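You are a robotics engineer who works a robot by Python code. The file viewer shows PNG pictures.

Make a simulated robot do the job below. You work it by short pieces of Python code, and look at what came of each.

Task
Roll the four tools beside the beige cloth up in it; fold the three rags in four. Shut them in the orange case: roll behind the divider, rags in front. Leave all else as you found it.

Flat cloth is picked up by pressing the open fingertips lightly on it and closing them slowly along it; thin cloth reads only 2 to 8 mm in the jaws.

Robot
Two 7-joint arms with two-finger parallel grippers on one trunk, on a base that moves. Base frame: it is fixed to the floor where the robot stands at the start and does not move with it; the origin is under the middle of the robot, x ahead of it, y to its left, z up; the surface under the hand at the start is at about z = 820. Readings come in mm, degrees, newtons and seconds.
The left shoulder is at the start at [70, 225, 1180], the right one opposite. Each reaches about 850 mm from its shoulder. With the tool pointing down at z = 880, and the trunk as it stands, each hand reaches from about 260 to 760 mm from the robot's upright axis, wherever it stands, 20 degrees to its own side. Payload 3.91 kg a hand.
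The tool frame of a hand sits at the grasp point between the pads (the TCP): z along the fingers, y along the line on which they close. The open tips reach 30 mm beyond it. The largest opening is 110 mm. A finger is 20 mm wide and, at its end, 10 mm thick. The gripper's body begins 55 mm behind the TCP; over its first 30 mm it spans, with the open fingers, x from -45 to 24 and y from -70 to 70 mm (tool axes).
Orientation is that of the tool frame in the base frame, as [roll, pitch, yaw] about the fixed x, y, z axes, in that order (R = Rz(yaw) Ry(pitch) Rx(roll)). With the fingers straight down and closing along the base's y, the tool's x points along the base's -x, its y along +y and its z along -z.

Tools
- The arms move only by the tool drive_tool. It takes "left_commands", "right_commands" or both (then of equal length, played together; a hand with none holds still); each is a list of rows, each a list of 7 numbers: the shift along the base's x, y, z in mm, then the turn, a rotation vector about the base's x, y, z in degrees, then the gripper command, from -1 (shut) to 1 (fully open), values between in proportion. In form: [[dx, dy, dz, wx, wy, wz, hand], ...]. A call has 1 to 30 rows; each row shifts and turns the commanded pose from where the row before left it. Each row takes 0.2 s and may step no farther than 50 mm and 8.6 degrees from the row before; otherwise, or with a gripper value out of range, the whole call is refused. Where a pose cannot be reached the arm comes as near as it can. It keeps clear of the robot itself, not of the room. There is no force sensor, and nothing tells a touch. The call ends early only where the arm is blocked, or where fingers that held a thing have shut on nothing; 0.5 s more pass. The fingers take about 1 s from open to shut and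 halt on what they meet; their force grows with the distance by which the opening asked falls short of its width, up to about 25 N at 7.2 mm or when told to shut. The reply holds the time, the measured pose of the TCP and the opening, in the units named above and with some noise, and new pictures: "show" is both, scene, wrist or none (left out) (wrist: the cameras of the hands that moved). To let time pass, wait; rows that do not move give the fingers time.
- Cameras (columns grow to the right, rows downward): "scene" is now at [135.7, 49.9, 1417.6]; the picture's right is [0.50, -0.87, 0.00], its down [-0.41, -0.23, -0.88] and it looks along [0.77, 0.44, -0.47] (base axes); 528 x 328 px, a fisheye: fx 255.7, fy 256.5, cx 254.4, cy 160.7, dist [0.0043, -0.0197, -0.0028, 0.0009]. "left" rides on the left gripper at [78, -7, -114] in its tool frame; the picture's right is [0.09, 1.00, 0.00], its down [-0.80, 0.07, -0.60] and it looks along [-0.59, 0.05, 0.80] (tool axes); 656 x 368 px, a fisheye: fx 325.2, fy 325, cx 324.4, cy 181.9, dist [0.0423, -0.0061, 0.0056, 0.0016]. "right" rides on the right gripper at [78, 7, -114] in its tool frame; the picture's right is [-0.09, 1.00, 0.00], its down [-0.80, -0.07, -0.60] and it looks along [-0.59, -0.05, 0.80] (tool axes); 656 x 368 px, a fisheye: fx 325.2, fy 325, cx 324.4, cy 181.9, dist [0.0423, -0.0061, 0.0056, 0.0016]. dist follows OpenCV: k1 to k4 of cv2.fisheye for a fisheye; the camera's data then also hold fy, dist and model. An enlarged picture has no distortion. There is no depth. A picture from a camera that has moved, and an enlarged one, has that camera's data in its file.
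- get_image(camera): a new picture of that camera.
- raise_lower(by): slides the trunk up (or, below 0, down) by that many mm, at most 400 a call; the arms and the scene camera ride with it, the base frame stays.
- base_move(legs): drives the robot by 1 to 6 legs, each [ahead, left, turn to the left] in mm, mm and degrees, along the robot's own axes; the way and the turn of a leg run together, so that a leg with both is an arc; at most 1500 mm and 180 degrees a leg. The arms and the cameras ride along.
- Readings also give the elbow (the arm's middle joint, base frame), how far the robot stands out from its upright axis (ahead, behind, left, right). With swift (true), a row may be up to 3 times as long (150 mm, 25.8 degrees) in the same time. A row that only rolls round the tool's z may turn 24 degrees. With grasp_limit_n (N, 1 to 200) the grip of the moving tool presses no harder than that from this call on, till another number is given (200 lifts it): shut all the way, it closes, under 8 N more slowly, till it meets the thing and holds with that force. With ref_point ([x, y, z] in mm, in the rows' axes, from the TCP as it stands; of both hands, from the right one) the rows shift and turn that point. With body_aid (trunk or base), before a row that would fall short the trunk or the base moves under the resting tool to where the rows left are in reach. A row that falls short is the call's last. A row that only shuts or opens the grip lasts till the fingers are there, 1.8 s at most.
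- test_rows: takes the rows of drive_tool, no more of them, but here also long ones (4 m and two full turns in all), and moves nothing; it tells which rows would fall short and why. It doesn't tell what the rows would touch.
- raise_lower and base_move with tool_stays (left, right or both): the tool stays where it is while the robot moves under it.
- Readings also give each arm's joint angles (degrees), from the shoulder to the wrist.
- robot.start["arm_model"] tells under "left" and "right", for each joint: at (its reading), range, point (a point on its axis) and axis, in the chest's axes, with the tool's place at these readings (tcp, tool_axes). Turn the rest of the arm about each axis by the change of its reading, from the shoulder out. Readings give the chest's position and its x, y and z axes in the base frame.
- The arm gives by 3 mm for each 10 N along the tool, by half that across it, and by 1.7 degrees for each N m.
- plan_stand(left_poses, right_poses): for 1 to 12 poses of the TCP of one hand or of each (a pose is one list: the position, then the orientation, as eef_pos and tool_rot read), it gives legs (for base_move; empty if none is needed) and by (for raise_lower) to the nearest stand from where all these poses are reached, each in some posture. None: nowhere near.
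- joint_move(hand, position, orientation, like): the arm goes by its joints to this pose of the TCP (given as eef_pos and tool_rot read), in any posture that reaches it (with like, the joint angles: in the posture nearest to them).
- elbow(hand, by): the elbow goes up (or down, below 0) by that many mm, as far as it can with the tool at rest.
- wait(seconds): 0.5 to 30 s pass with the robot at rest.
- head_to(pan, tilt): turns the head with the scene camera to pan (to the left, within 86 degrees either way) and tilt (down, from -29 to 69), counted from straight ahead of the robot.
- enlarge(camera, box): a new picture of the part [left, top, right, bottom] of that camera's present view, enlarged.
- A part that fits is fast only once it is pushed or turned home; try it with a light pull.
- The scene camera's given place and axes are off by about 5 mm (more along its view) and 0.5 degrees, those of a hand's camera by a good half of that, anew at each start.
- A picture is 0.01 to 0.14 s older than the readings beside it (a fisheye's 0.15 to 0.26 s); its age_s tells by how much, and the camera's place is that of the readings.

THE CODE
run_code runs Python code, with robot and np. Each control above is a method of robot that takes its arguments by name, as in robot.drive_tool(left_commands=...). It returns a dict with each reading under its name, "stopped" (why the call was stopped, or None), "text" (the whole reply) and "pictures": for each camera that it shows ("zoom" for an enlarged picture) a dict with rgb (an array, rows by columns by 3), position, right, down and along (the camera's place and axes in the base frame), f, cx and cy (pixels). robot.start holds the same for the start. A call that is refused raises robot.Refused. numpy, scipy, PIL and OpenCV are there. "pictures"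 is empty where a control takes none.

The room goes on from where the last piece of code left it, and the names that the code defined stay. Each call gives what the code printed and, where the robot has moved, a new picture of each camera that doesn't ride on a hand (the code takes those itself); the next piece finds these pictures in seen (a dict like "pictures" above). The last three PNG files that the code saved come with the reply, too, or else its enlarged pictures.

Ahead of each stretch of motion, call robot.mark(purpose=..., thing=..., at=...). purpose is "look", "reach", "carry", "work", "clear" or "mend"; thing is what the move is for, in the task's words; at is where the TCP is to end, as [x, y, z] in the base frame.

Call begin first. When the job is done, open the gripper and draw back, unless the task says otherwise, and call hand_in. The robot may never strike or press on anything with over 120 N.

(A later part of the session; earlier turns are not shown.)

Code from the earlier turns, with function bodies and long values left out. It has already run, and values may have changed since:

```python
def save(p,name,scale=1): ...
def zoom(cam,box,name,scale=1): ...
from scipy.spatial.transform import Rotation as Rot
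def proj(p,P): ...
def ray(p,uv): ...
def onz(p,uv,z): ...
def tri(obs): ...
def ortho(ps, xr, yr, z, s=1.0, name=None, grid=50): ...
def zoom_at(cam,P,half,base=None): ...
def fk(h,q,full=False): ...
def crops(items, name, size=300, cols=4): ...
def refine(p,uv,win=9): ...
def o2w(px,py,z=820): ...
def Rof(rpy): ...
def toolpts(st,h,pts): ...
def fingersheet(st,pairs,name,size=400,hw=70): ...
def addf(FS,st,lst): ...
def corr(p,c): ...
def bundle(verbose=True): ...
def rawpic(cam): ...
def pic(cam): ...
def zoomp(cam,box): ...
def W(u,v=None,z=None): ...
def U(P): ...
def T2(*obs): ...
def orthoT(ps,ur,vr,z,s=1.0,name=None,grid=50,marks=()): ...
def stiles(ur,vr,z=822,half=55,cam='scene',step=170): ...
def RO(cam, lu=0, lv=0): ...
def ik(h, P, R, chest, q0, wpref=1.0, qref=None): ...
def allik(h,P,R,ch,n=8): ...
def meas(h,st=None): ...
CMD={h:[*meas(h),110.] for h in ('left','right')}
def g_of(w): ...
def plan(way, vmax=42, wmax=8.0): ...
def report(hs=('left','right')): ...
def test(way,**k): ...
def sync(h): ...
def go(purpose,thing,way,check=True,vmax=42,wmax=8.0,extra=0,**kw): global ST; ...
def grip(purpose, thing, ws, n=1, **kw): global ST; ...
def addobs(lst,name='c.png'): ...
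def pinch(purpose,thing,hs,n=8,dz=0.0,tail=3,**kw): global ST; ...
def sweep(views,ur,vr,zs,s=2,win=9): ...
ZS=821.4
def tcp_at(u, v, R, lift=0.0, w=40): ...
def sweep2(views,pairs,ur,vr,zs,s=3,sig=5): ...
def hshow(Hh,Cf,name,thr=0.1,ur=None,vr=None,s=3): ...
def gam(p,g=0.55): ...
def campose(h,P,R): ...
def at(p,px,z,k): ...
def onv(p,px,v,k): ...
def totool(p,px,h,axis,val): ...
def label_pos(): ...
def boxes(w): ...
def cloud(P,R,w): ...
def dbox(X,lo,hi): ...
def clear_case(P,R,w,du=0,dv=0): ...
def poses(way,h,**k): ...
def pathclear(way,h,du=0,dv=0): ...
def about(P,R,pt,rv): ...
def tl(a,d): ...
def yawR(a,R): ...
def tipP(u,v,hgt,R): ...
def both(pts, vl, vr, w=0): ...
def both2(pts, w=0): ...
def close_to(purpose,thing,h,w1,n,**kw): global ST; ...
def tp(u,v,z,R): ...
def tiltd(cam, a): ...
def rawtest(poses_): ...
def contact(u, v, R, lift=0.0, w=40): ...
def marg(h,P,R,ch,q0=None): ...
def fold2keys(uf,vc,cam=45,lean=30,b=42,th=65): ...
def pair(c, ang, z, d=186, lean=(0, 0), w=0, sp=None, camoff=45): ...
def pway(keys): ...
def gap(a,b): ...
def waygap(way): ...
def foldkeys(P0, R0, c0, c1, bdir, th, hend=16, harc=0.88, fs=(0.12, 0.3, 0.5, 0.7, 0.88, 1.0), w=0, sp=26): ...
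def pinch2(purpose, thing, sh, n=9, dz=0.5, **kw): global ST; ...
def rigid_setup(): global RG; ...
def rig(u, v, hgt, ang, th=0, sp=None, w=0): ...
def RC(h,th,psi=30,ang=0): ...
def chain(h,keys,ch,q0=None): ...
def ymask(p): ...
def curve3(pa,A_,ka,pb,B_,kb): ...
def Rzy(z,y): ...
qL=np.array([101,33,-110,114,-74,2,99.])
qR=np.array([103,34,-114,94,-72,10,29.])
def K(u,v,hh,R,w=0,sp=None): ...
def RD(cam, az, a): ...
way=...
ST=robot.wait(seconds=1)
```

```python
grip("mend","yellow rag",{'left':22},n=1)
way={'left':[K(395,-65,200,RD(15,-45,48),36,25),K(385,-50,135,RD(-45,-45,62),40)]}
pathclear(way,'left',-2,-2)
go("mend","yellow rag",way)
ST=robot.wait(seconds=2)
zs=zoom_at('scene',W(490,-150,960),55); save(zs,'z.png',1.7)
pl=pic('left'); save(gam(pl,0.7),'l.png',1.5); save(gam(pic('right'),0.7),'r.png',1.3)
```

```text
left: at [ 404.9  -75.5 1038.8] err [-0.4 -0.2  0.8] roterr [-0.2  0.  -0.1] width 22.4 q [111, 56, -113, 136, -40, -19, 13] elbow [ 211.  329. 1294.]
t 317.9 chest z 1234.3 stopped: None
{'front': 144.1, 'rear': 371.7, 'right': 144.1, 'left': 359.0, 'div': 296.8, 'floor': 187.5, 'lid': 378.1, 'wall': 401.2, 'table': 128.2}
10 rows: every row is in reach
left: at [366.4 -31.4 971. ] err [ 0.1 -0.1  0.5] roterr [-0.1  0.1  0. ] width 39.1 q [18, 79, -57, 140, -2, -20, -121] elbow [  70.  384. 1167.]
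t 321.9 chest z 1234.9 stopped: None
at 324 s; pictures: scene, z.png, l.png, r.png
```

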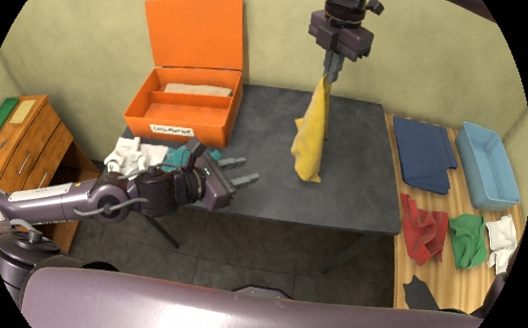

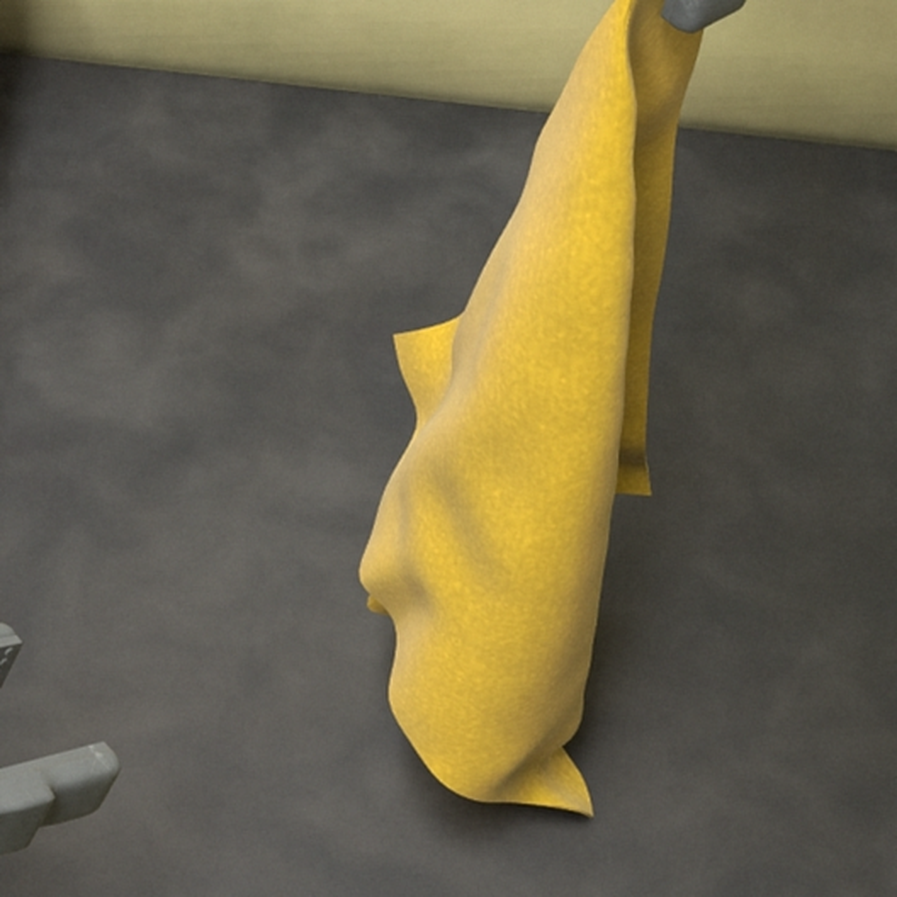

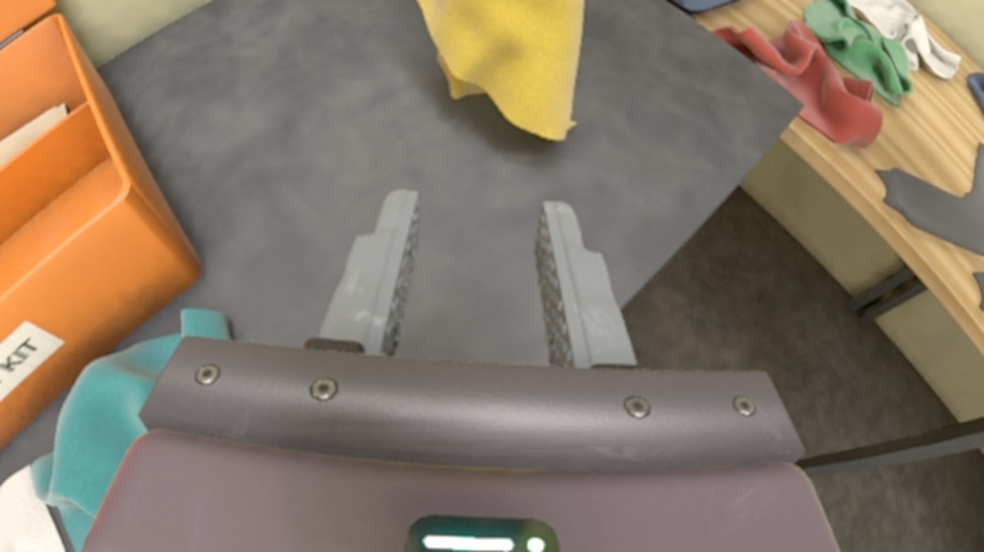

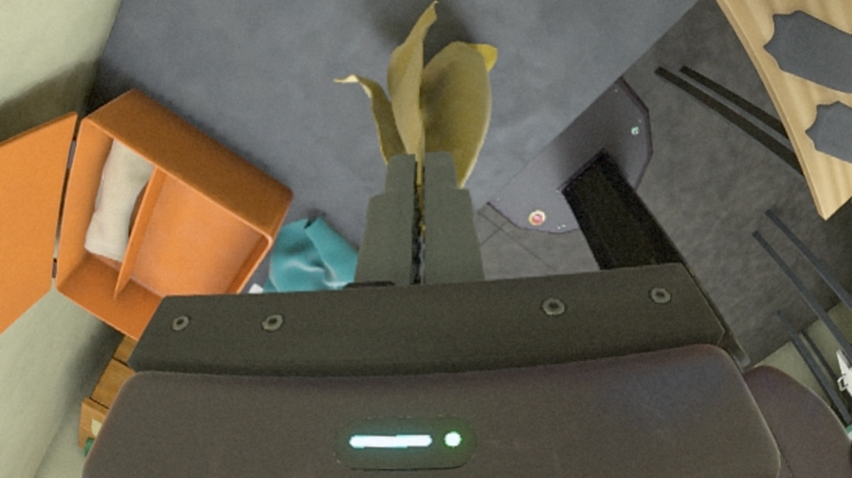

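```python
zr=zoomp('right',[230,0,390,140]); zs=zoom_at('scene',W(540,-150,930),26)
save(gam(zr,0.6),'r.png',1.4); save(zs,'z.png',1.6)
```

```text
at 324 s; pictures: r.png, z.png
```

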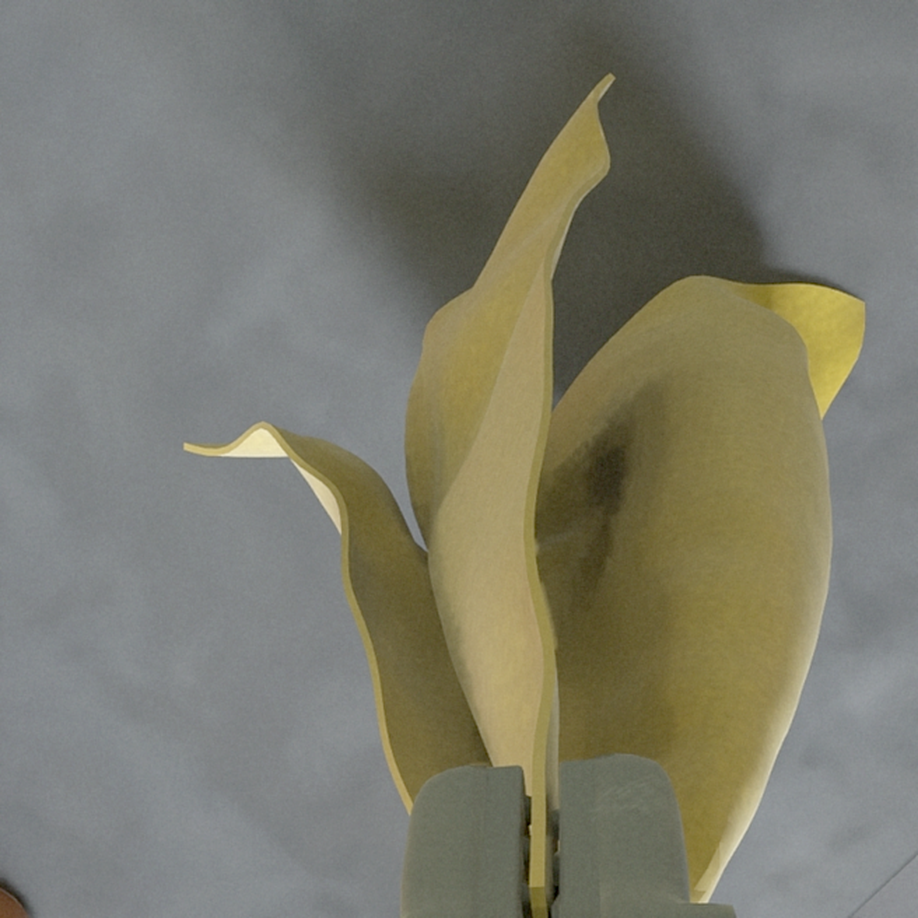

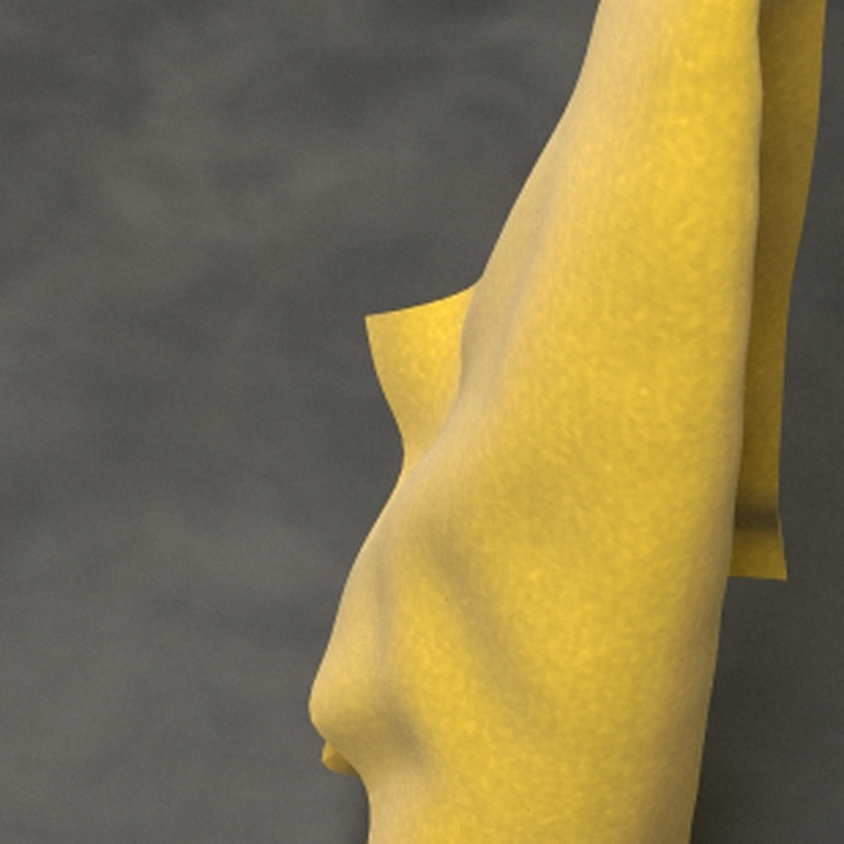

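```python
X,e=tri([(zs,(365/1.6,317/1.6)),(zr,(184/1.4,446/1.4))]); print(U(X).round(0),e)
X,e=tri([(zs,(787/1.6,579/1.6)),(zr,(613/1.4,75/1.4))]); print('other',U(X).round(0),e)
curve3(zs,[(400,312),(440,300),(478,283)],1.6,zr,[(184,446),(220,452),(262,427),(290,452),(340,500),(347,585),(370,650),(385,750),(410,812)],1.4)
print()
curve3(zs,[(374,360),(392,410),(403,450)],1.6,zr,[(184,450),(225,457),(288,458),(341,532)],1.4)
curve3(zs,[(374,360),(392,410),(403,450)],1.6,zr,[(184,446),(262,424),(330,442),(380,475),(425,548)],1.4)
```

```text
[ 569. -138.  935.] [1.0, 1.0]
other [ 543. -234.  900.] [0.7, 0.7]
(400, 312) [208. 450.] [ 564. -144.  942.] 0.0
(440, 300) [238. 442.] [ 561. -151.  951.] 0.0
(478, 283) [258. 429.] [ 560. -158.  958.] 0.0

(374, 360) [222. 456.] [ 562. -140.  930.] 0.0
(392, 410) [278. 458.] [ 553. -145.  925.] 0.0
(403, 450) [339. 529.] [ 536. -146.  934.] 1.8
(374, 360) [210. 439.] [ 565. -140.  926.] 0.0
(392, 410) [256. 426.] [ 559. -146.  918.] 0.1
(403, 450) [302. 434.] [ 551. -149.  915.] 0.0
at 324 s; pictures: none, as the robot has not moved
```

```python
Q=Rot.from_euler('z',80,degrees=True).as_matrix()
e1=Q@np.array([-0.28,-0.63,0.72]); e2=Q@np.array([-0.64,-0.37,-0.67]); Cn=np.array([520,-190,0])+Q@np.array([49,52,935.])
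def Rzx(z,x):
    z=np.array(z,float); z/=np.linalg.norm(z); x=np.array(x,float); x-=z*(x@z); x/=np.linalg.norm(x); return np.array([x,np.cross(z,x),z]).T
R=Rzx(e2,e1); print(Cn,R.round(2))
way={'right':[K(520,-190,306,RO(-10)),K(520,-190,298,RO(35))],'left':[K(410,-55,150,RD(-50,-52,58),40),(Cn+12*e1-(75+30)*R[:,2],R,40)]}
waygap(way); pathclear(way,'left',-2,-2)
go("mend","yellow rag",way,wmax=6)
ST=robot.wait(seconds=2)
zs=zoom_at('scene',W(490,-150,950),36); save(zs,'z.png',1.6)
pl=pic('left'); save(gam(pl,0.7),'l.png',1.5); zr=zoomp('right',[230,0,390,140]); save(gam(zr,0.6),'r.png',1.4)
```

```text
[ 477.29875755 -132.71471486  935.        ] [[ 0.59 -0.76  0.25]
 [-0.44 -0.57 -0.7 ]
 [ 0.68  0.3  -0.67]]
hand gap 97.4
{'front': 115.9, 'rear': 303.3, 'right': 115.9, 'left': 338.1, 'div': 249.2, 'floor': 184.8, 'lid': 296.4, 'wall': 319.9, 'table': 130.3}
14 rows: every row is in reach
right: at [ 519.7 -190.  1149.7] err [-0.3  0.   0.3] roterr [ 0.2  0.  -0.1] width 1.9 q [137, 3, -135, 76, -62, 55, -56] elbow [ 251. -359. 1445.]
left: at [ 458.3  -64.5 1014.3] err [ 0.8 -0.3  0.1] roterr [-0.2  0.3 -0.1] width 39.1 q [52, 52, -50, 113, -60, -1, -88] elbow [ 197.  321. 1125.]
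t 327.2 chest z 1234.9 stopped: None
at 329 s; pictures: scene, z.png, l.png, r.png
```

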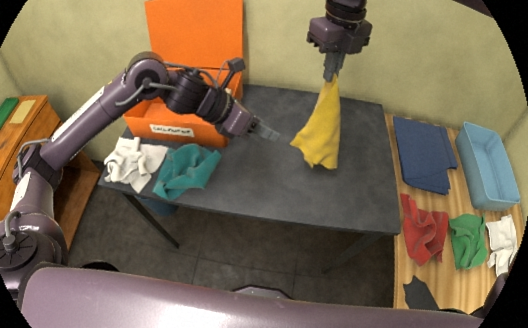

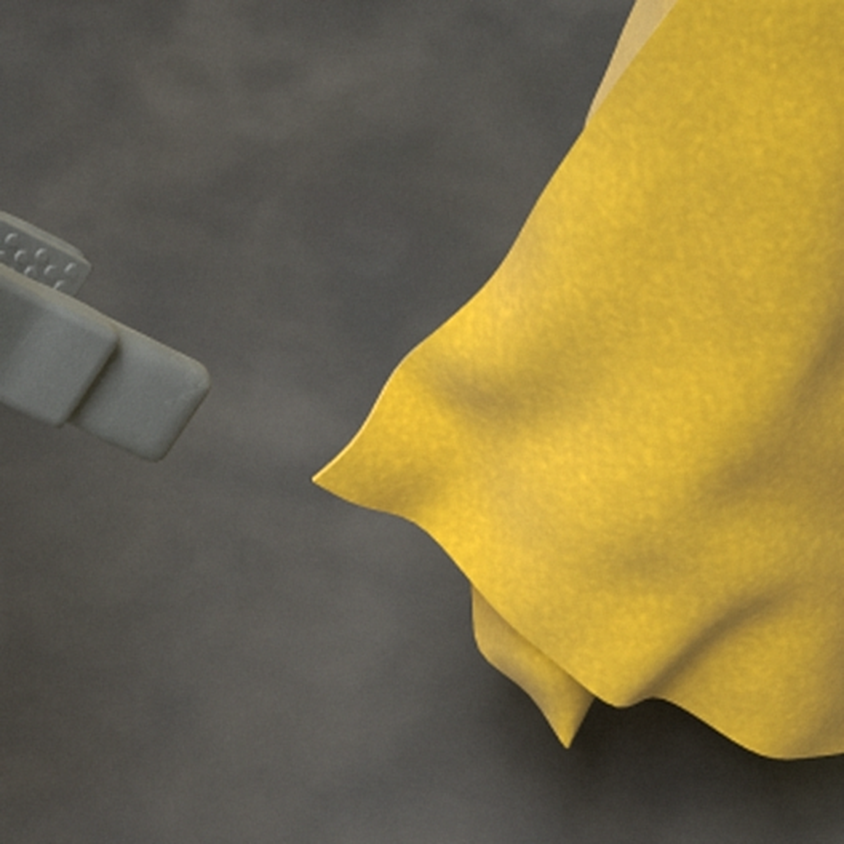

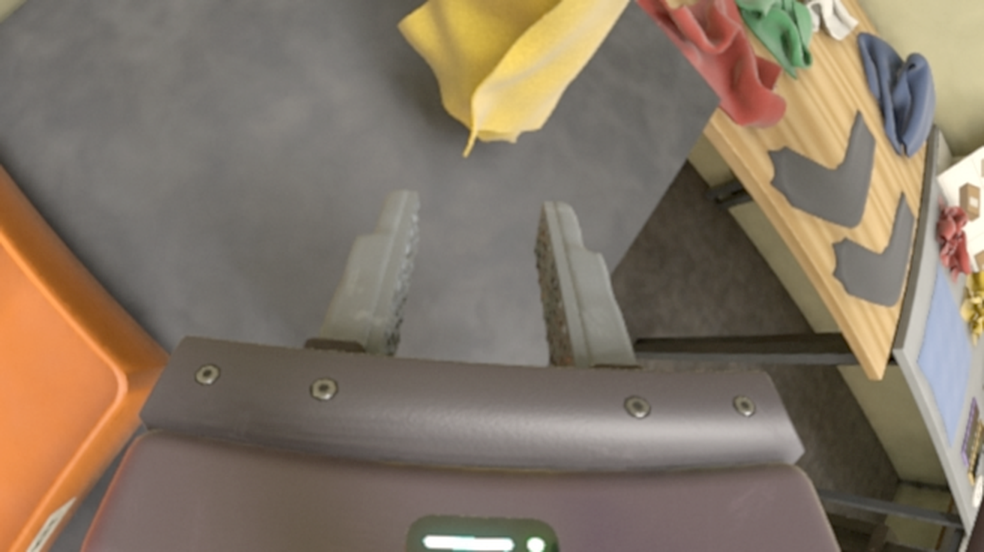

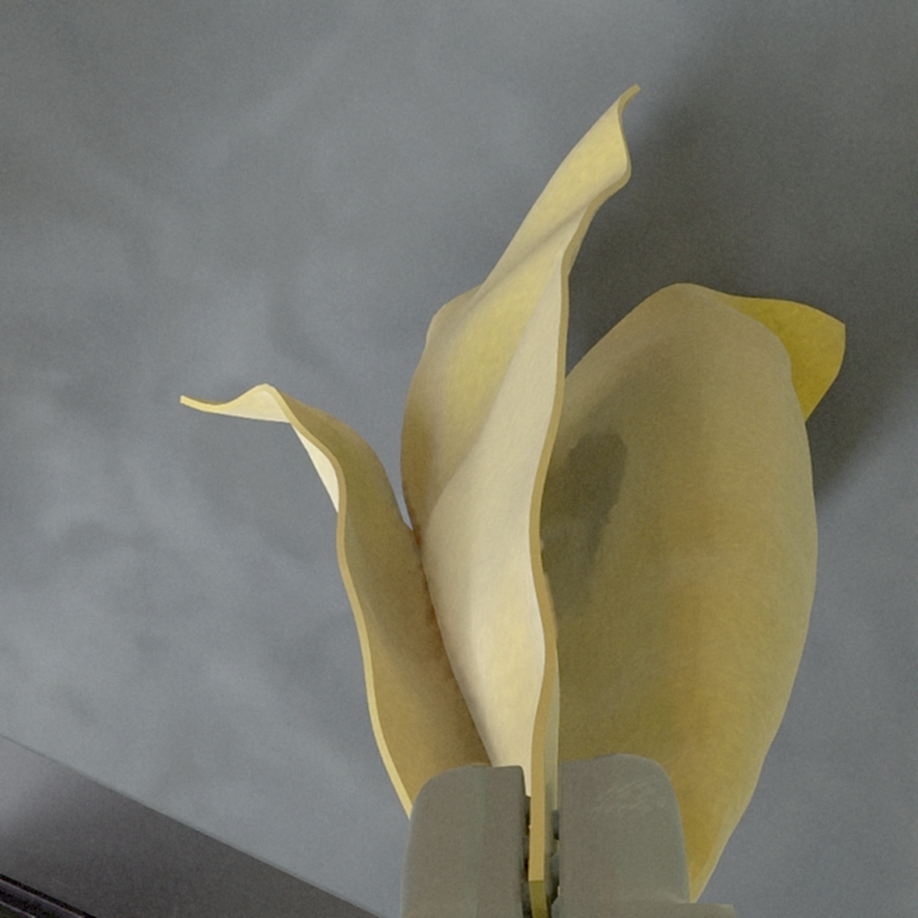

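```python
X,e=tri([(zs,(312/1.6,480/1.6)),(pl,(465/1.5,156/1.5))]); print(U(X),e)
X,e=tri([(zs,(312/1.6,480/1.6)),(zr,(181/1.4,400/1.4)),(pl,(465/1.5,156/1.5))]); Cn=U(X); print(Cn,e)
Pg=Cn+11*R[:,0]+(24-30)*R[:,2]; print(Pg, R.T@(Pg-CMD['left'][0]))
go("reach","yellow rag",{'left':[(Pg-25*R[:,2],R,38,30),(Pg,R,34,16)]})
save(gam(zoomp('left',[220,40,440,230]),0.8),'l.png',1.2); save(zoom_at('scene',W(*Cn),30),'z.png',1.5)
```

```text
[ 485.20712174 -130.427869    935.6       ] [0.2, 0.2]
[ 485.16827487 -130.62406003  935.5       ] [0.4, 0.3, 0.2]
[ 490.16811506 -131.24894962  946.97218859] [  3.15981089  -7.05417969 100.04950919]
5 rows: every row is in reach
left: at [ 490.4 -131.6  946.6] err [ 0.2 -0.3 -0.4] roterr [-0.1  0.1 -0.3] width 34.6 q [51, 38, -58, 100, -53, -9, -97] elbow [ 232.  266. 1088.]
t 330.7 chest z 1234.9 stopped: None
at 331 s; pictures: scene, l.png, z.png
```

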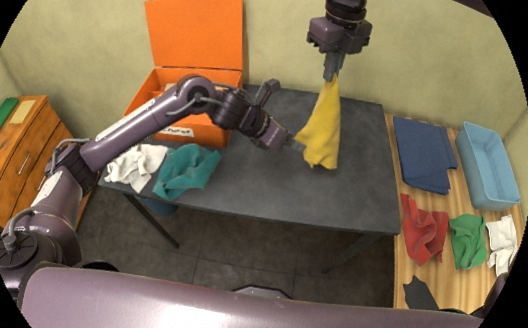

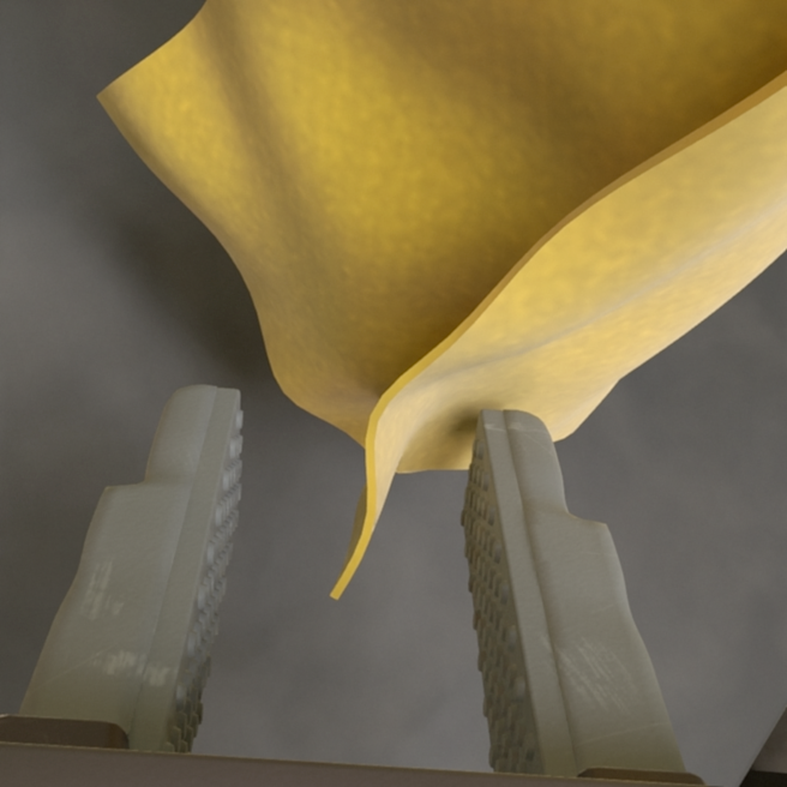

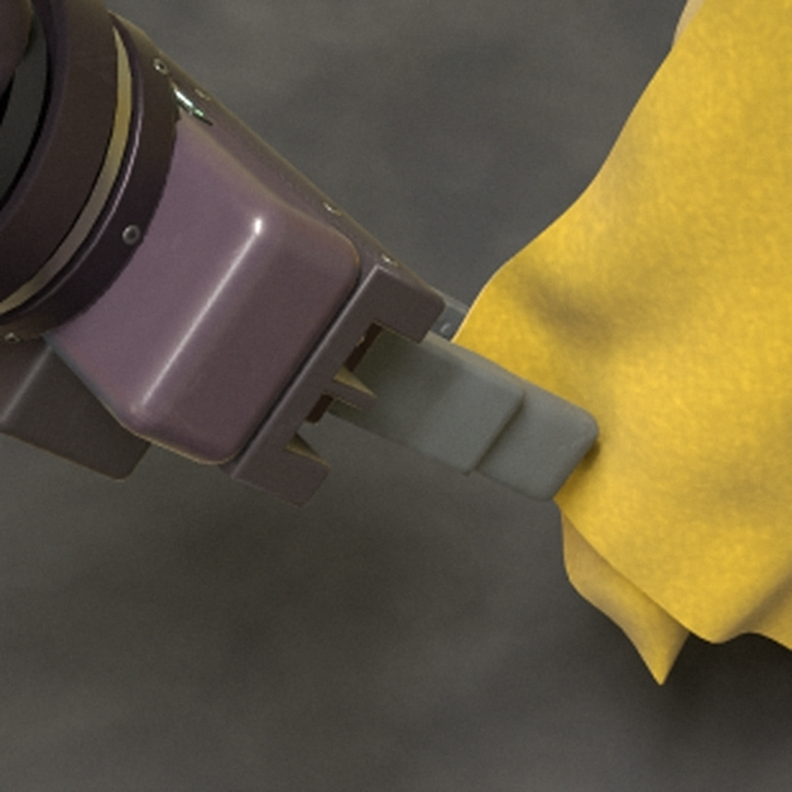

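```python
grip("reach","yellow rag",{'left':0},n=1)
way={'left':[K(440,-150,160,RD(-52,-62,34),0,30),K(365,-200,220,RD(-25,-55,18),0,32),K(324,-262,242,RO(0,0,-10),0,26)],
     'right':[K(524,-205,288,RO(28),0,30),K(532,-235,262,RO(14),0,30),K(538,-262,242,RO(0,0,0),0,26)]}
waygap(way)
for a,b in zip(poses(way,'left'),poses(way,'right')): print(round(np.linalg.norm(a[0]+30*a[1][:,2]-b[0]-30*b[1][:,2])),end=' ')
go("work","yellow rag",way)
ST=robot.wait(seconds=1.5)
zs=zoom_at('scene',W(430,-262,950),70); save(zs,'z.png',1.6)
pl=pic('left'); save(gam(pl,0.7),'l.png',1.5); pr=pic('right'); save(gam(pr,0.7),'r.png',1.5)
```

```text
left: at [ 489.6 -131.9  947.4] err [-0.6 -0.7  0.4] roterr [-0.2  0.1 -0.2] width 1.9 q [51, 38, -58, 100, -54, -9, -97] elbow [ 232.  266. 1088.]
t 332.2 chest z 1234.9 stopped: None
hand gap 37.6
185 171 163 160 160 165 174 184 195 206 214 11 rows: every row is in reach
left: at [ 324.4 -257.9 1093.3] err [ 0.4 -1.1  0.4] roterr [-0.1  0.2  0. ] width 1.9 q [111, 1, -87, 99, -79, 20, 12] elbow [ 315.   78. 1345.]
right: at [ 538.1 -262.6 1092.8] err [ 0.1 -0.6 -0.6] roterr [-0.  -0.   0.2] width 1.9 q [128, 14, -132, 78, -67, 43, -32] elbow [ 275. -413. 1408.]
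t 335.3 chest z 1234.4 stopped: None
at 338 s; pictures: scene, z.png, l.png, r.png
```

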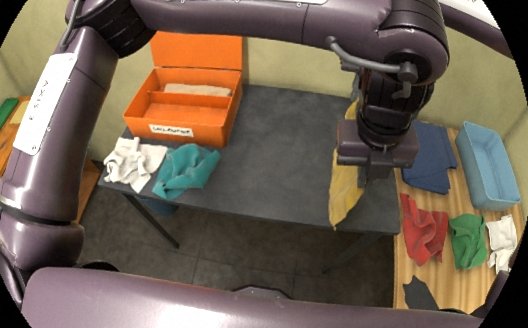

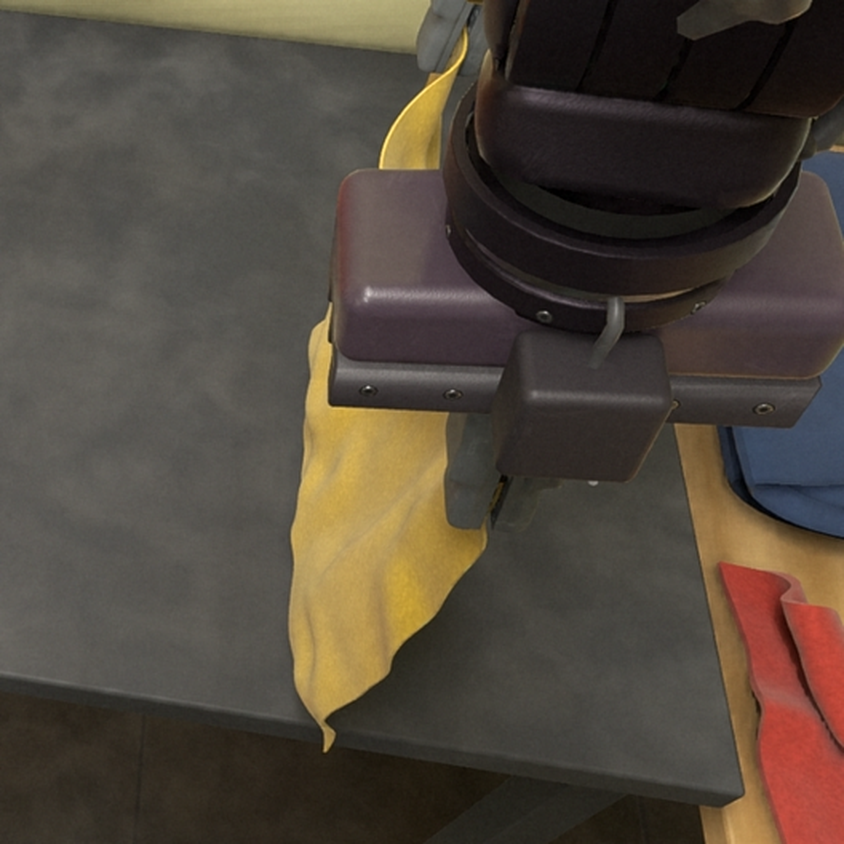

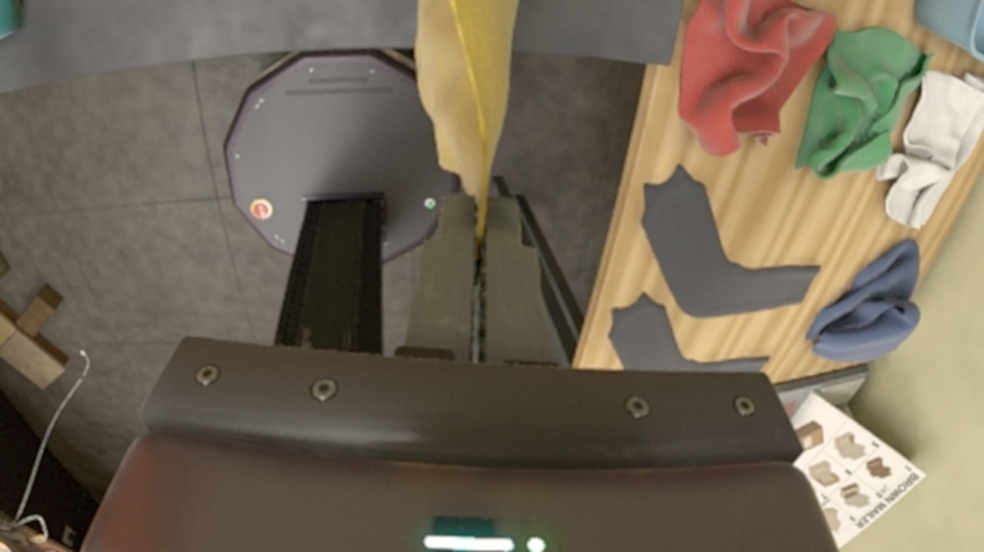

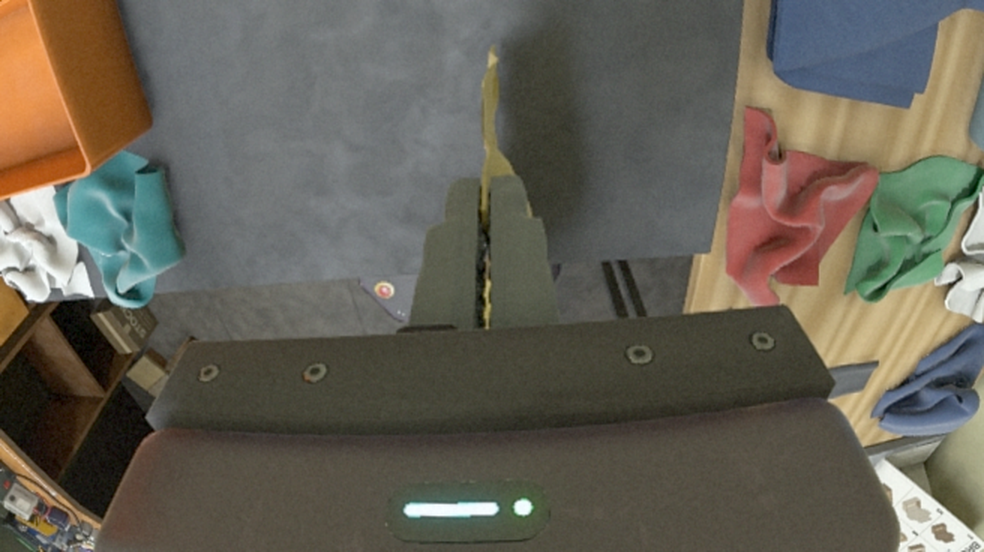

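```python
for z in (835,845,855): print(z,U(onz(zs,(326/1.6,751/1.6),z)).round(0),U(onz(pr,(492/1.5,47/1.5),z)).round(0))
X,e=tri([(zs,(326/1.6,751/1.6)),(pl,(472/1.5,197/1.5))]); print(U(X),e)
for q in ((30,675),(200,698),(500,748),(720,785)): print(U(onz(zs,np.array(q)/1.6,819.4)).round(1))
save(gam(zoomp('right',[280,10,380,140]),0.7),'r.png',1.2)
```

```text
835 [ 316. -274.  835.] [ 551. -268.  835.]
845 [ 313. -271.  845.] [ 553. -268.  845.]
855 [ 309. -269.  855.] [ 554. -269.  855.]
[ 275.30457911 -263.79759044  946.9       ] [18.9, 18.9]
[ 335.3 -132.1  819.4]
[ 338.  -216.7  819.4]
[ 337.9 -361.   819.4]
[ 337.6 -462.4  819.4]
at 338 s; pictures: r.png
```

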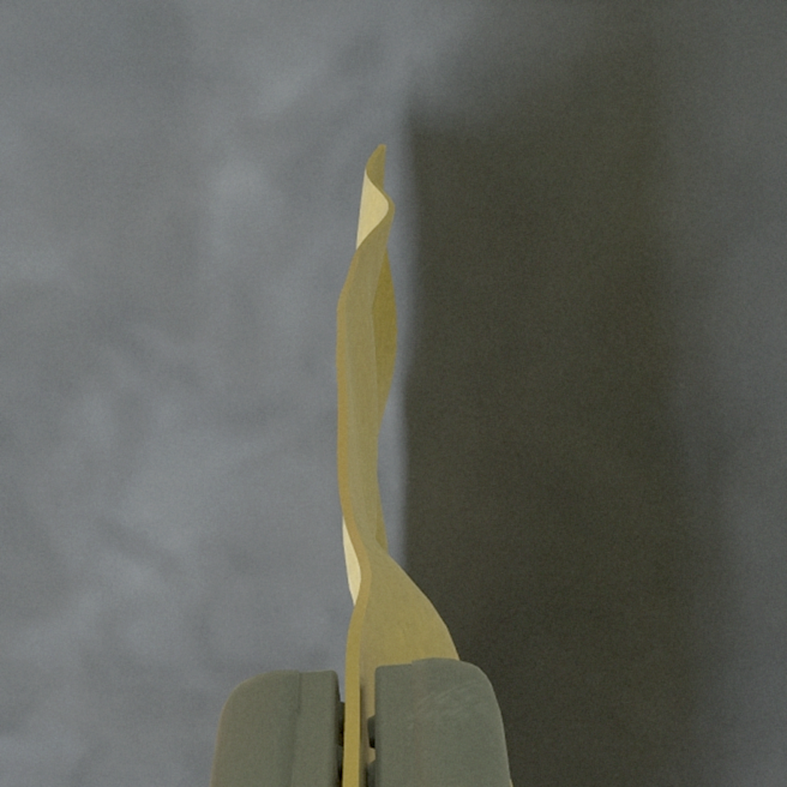

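```python
def uu(v,hh,ln=0,un=318,uf=537,sp=None,lnl=None):
    return [K(un,v,hh,RO(0,0,ln if lnl is None else lnl),0,sp),K(uf,v,hh,RO(0,0,ln),0,sp)]
way=pway([uu(-240,218,0,sp=24,lnl=-8),uu(-150,156,0,sp=30,lnl=-4),uu(-55,84,6,sp=26,lnl=0)])
go("work","yellow rag",way)
t=stiles((290,590),(-290,10),ZS,step=150)
orthoT(t,(290,590),(-290,10),ZS,3,'o.png',grid=20)
pl=pic('left'); pr=pic('right')
orthoT([pl],(290,590),(-290,10),ZS,2.4,'a.png',grid=20); orthoT([pr],(290,590),(-290,10),ZS,2.4,'b.png',grid=20)
```

```text
10 rows: every row is in reach
left: at [319.  -55.2 935.5] err [ 1.  -0.2  0.1] roterr [-0.1 -0.2 -0.1] width 1.9 q [110, 25, -117, 124, -65, 4, 5] elbow [ 301.  204. 1320.]
right: at [537.5 -58.1 935.1] err [ 0.5  0.  -0.1] roterr [-0.2  0.1  0.3] width 1.9 q [103, -12, -127, 54, -56, 35, -17] elbow [ 322. -281. 1287.]
t 341.5 chest z 1234.2 stopped: None
at 342 s; pictures: scene, o.png, a.png, b.png
```

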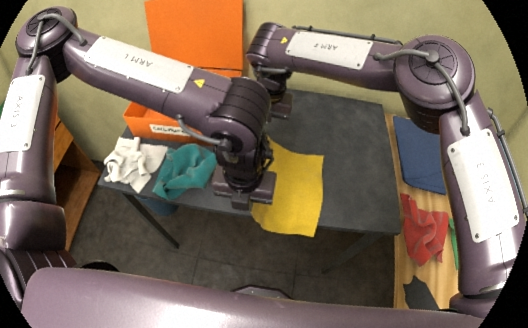

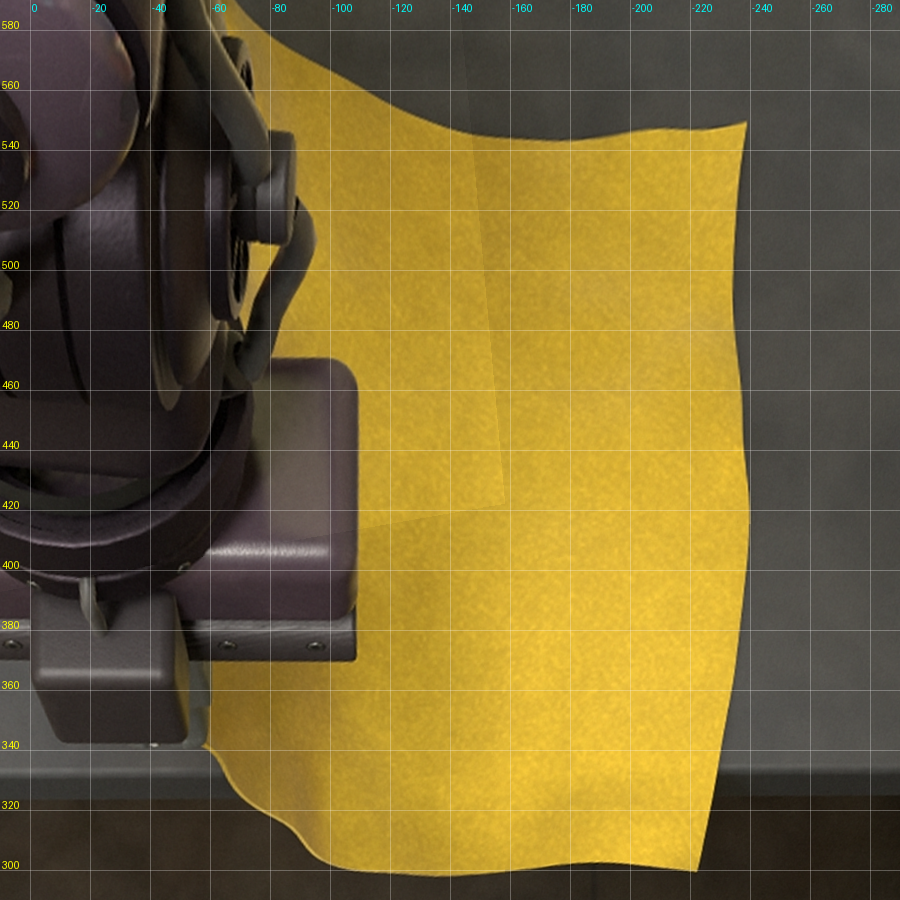

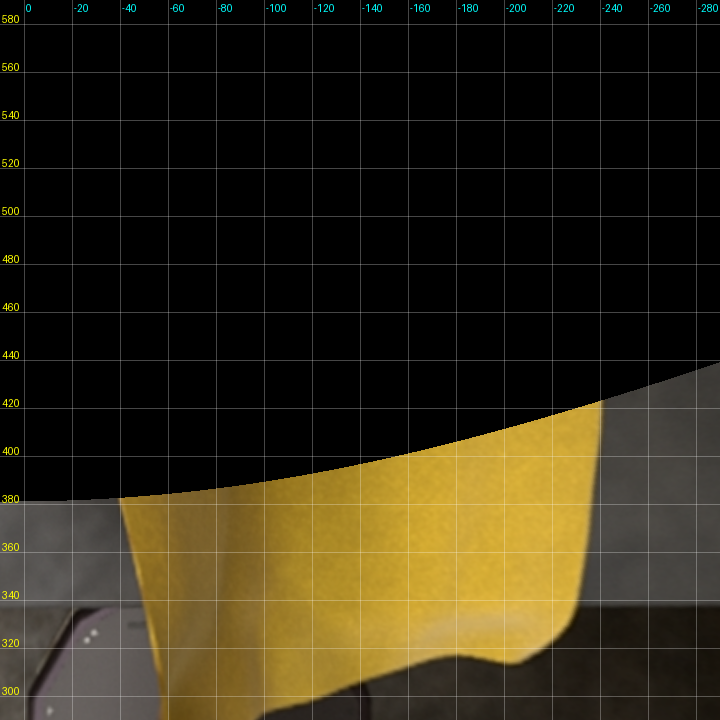

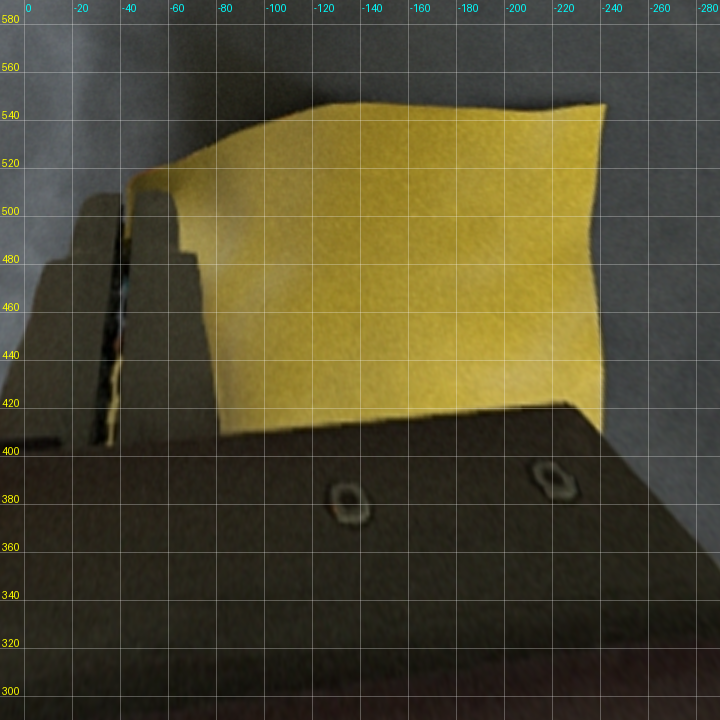

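```python
def u2(vl,vr,hh,ln,lnl,sp=None,un=317,uf=536): return [K(un,vl,hh,RO(0,0,lnl),0,sp),K(uf,vr,hh,RO(0,0,ln),0,sp)]
way=pway([u2(-100,-102,93,8,4,26),u2(-148,-153,82,14,10,26),u2(-188,-197,46,24,18,22),u2(-207,-218,11,30,22,16)])
go("work","yellow rag",way)
t=stiles((290,590),(-290,10),ZS,step=150)
orthoT(t,(290,590),(-290,10),ZS,3,'o.png',grid=20)
pl=pic('left'); pr=pic('right'); save(gam(pl,0.7),'l.png',1.5); save(gam(pr,0.7),'r.png',1.5)
```

```text
10 rows: left hand would fall short: row 9, 10 (row 9: the arm would meet the robot's body; short by 16.0 mm and 1.0 degrees; the last pose is in reach with the trunk moved by -500.0 mm; with body_aid the robot looks for a place from which the rows are in reach)
Traceback (most recent call last):
  File "code144", line 3, in <module>
    go("work","yellow rag",way)
    ~~^^^^^^^^^^^^^^^^^^^^^^^^^
  File "code15", line 63, in go
    if check and not test(way,vmax=vmax,wmax=wmax): raise RuntimeError('out of reach')
                                                    ^^^^^^^^^^^^^^^^^^^^^^^^^^^^^^^^^^
RuntimeError: out of reach
at 342 s; pictures: scene
```

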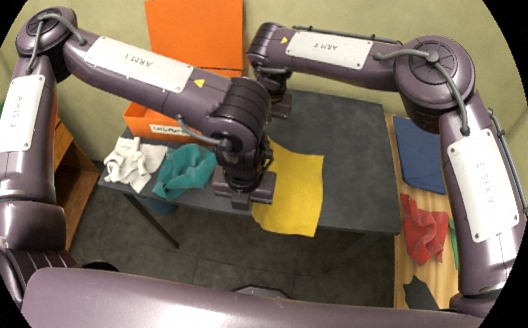

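```python
for lnl in (15,10,5):
    way=pway([u2(-100,-102,93,8,lnl*.2,26),u2(-148,-153,82,14,lnl*.5,26),u2(-189,-197,46,24,lnl*.8,22),u2(-209,-218,10,28,lnl,16)])
    if test(way): break
print(lnl)
go("work","yellow rag",way)
t=stiles((290,590),(-290,10),ZS,step=150)
orthoT(t,(290,590),(-290,10),ZS,3,'o.png',grid=20)
pl=pic('left'); pr=pic('right'); save(gam(pl,0.7),'l.png',1.5); save(gam(pr,0.7),'r.png',1.5)
```

```text
10 rows: every row is in reach
15
10 rows: every row is in reach
left: at [ 317.2 -217.5  860.8] err [ 0.2 -0.7  0.4] roterr [-0.1 -0.2 -0. ] width 1.9 q [95, -20, -118, 81, -76, 11, 10] elbow [ 311.  -28. 1249.]
right: at [ 536.5 -232.4  858. ] err [ 0.5 -0.3  0.1] roterr [-0.1 -0.1  0.1] width 1.9 q [94, 28, -127, 76, -33, 28, -32] elbow [ 308. -484. 1244.]
t 345.1 chest z 1234.9 stopped: None
at 345 s; pictures: scene, o.png, l.png, r.png
```

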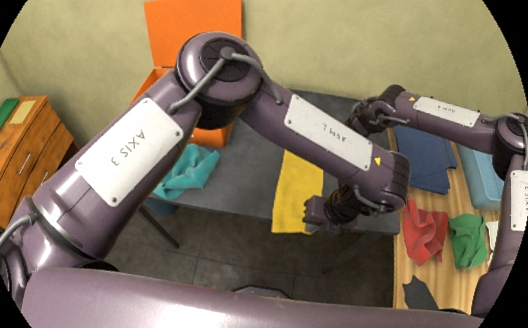

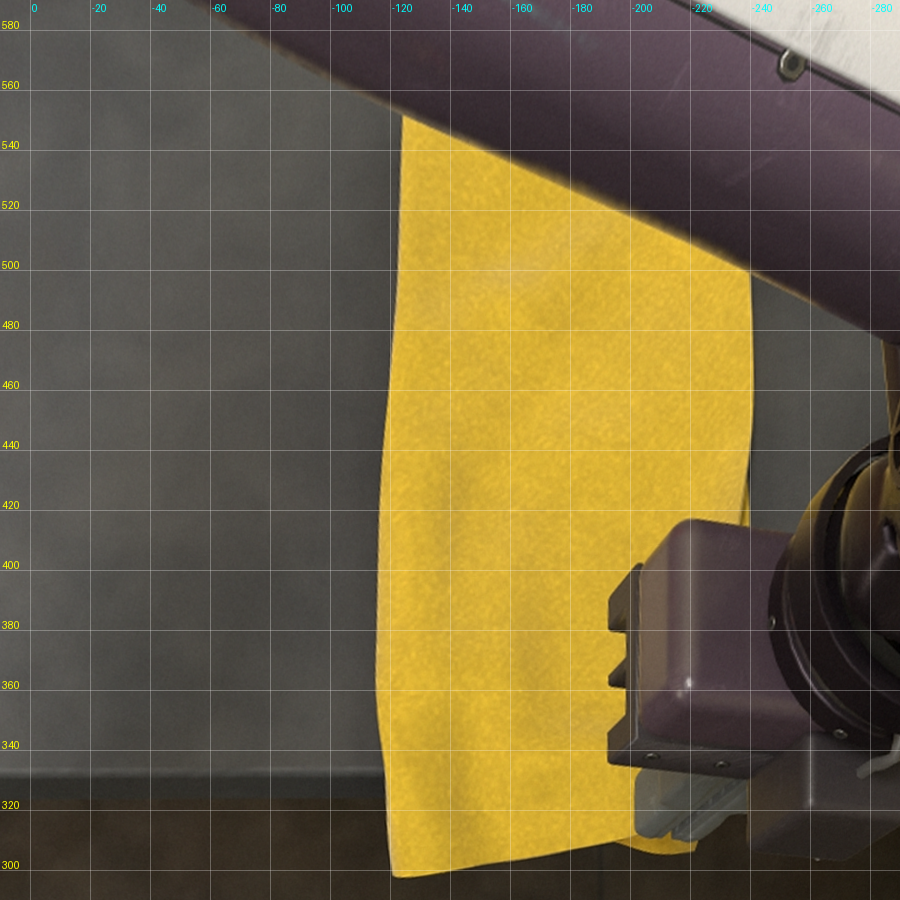

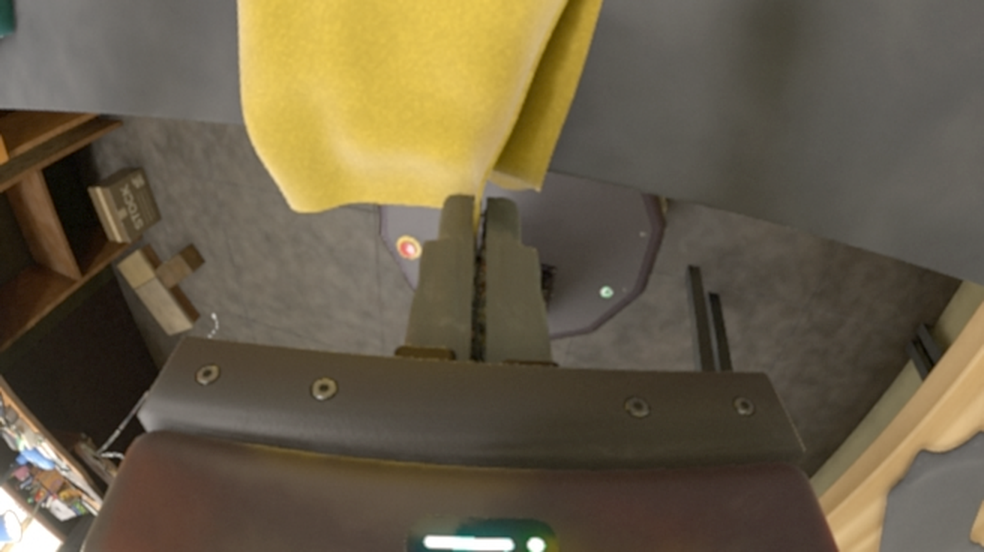

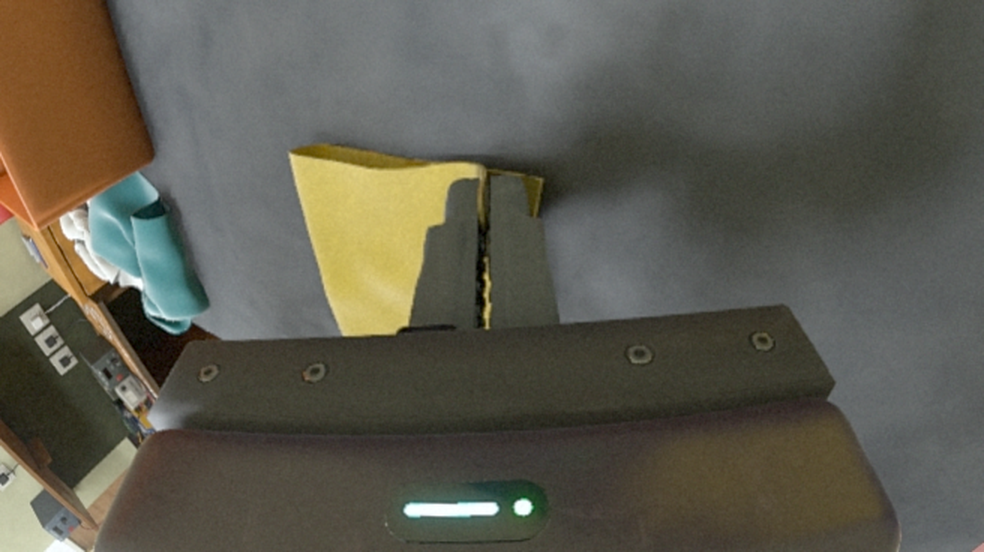

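```python
grip("clear","yellow rag",{'left':14,'right':14},n=1)
PSI=42; TH0=15
def KC(h,u,v,hh,th,w=0,sp=None,psi=None): R=RC(h,th,PSI if psi is None else psi); return (tipP(u,v,hh,R),R,w,sp)
way={'left':[(CMD['left'][0]-CMD['left'][1][:,2]*34+[0,-4,0],None,20,22),K(300,-150,75,RD(45,-45,22),40),KC('left',280,-112,35,40,54),KC('left',286,-118,4,TH0,56,25)],
     'right':[(CMD['right'][0]-CMD['right'][1][:,2]*34+[0,-4,0],None,20,22),K(400,-275,90,RD(-45,60,35),40),KC('right',285,-245,40,40,54),KC('right',286,-230,4,TH0,56,25)]}
waygap(way); test(way)
def lowest_over_table(way,h):
    m=1e9
    for P,R,w in poses(way,h):
        X=cloud(P,R,max(w,3)); m=min(m,dbox(X,(333,-467,795),(830,426,819.4)))
    return round(float(m),1)
print([lowest_over_table(way,h) for h in way])
```

```text
left: at [ 317.1 -217.5  860.1] err [ 0.1 -0.8 -0.3] roterr [ 0.  -0.1 -0. ] width 14.1 q [95, -20, -118, 81, -76, 11, 10] elbow [ 311.  -28. 1248.]
right: at [ 536.5 -232.3  858. ] err [ 0.5 -0.2  0.1] roterr [ 0.  -0.1  0.1] width 14.1 q [94, 28, -127, 76, -33, 28, -32] elbow [ 309. -484. 1244.]
t 345.9 chest z 1234.9 stopped: None
hand gap 74.2
18 rows: every row is in reach
[28.9, 21.7]
at 346 s; pictures: scene
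```

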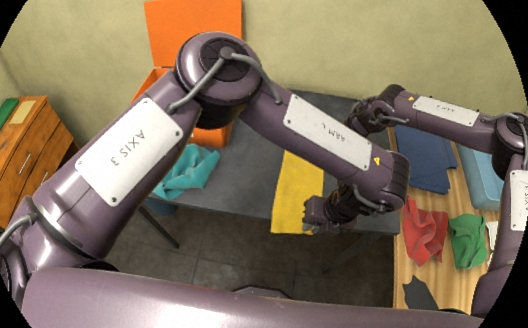

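```python
go("reach","yellow rag",way)
t=stiles((270,580),(-300,-50),ZS,step=130)
orthoT(t,(270,580),(-300,-50),ZS,3.2,'o.png',grid=20)
pl=pic('left'); pr=pic('right'); save(gam(pl,0.7),'l.png',1.5); save(gam(pr,0.7),'r.png',1.5)
```

```text
18 rows: every row is in reach
left: at [264.7 -97.7 831.7] err [0.2 0.3 0.5] roterr [ 0.1  0.1 -0. ] width 54.7 q [32, 48, -123, 113, 63, -3, -48] elbow [ 141.  302. 1048.]
right: at [ 264.7 -250.3  831.3] err [ 0.3 -0.2  0.1] roterr [ 0.1 -0.  -0.2] width 57.0 q [33, 62, -123, 114, 60, 8, -42] elbow [ 112. -613. 1097.]
t 350.6 chest z 1235.4 stopped: None
at 351 s; pictures: scene, o.png, l.png, r.png
```

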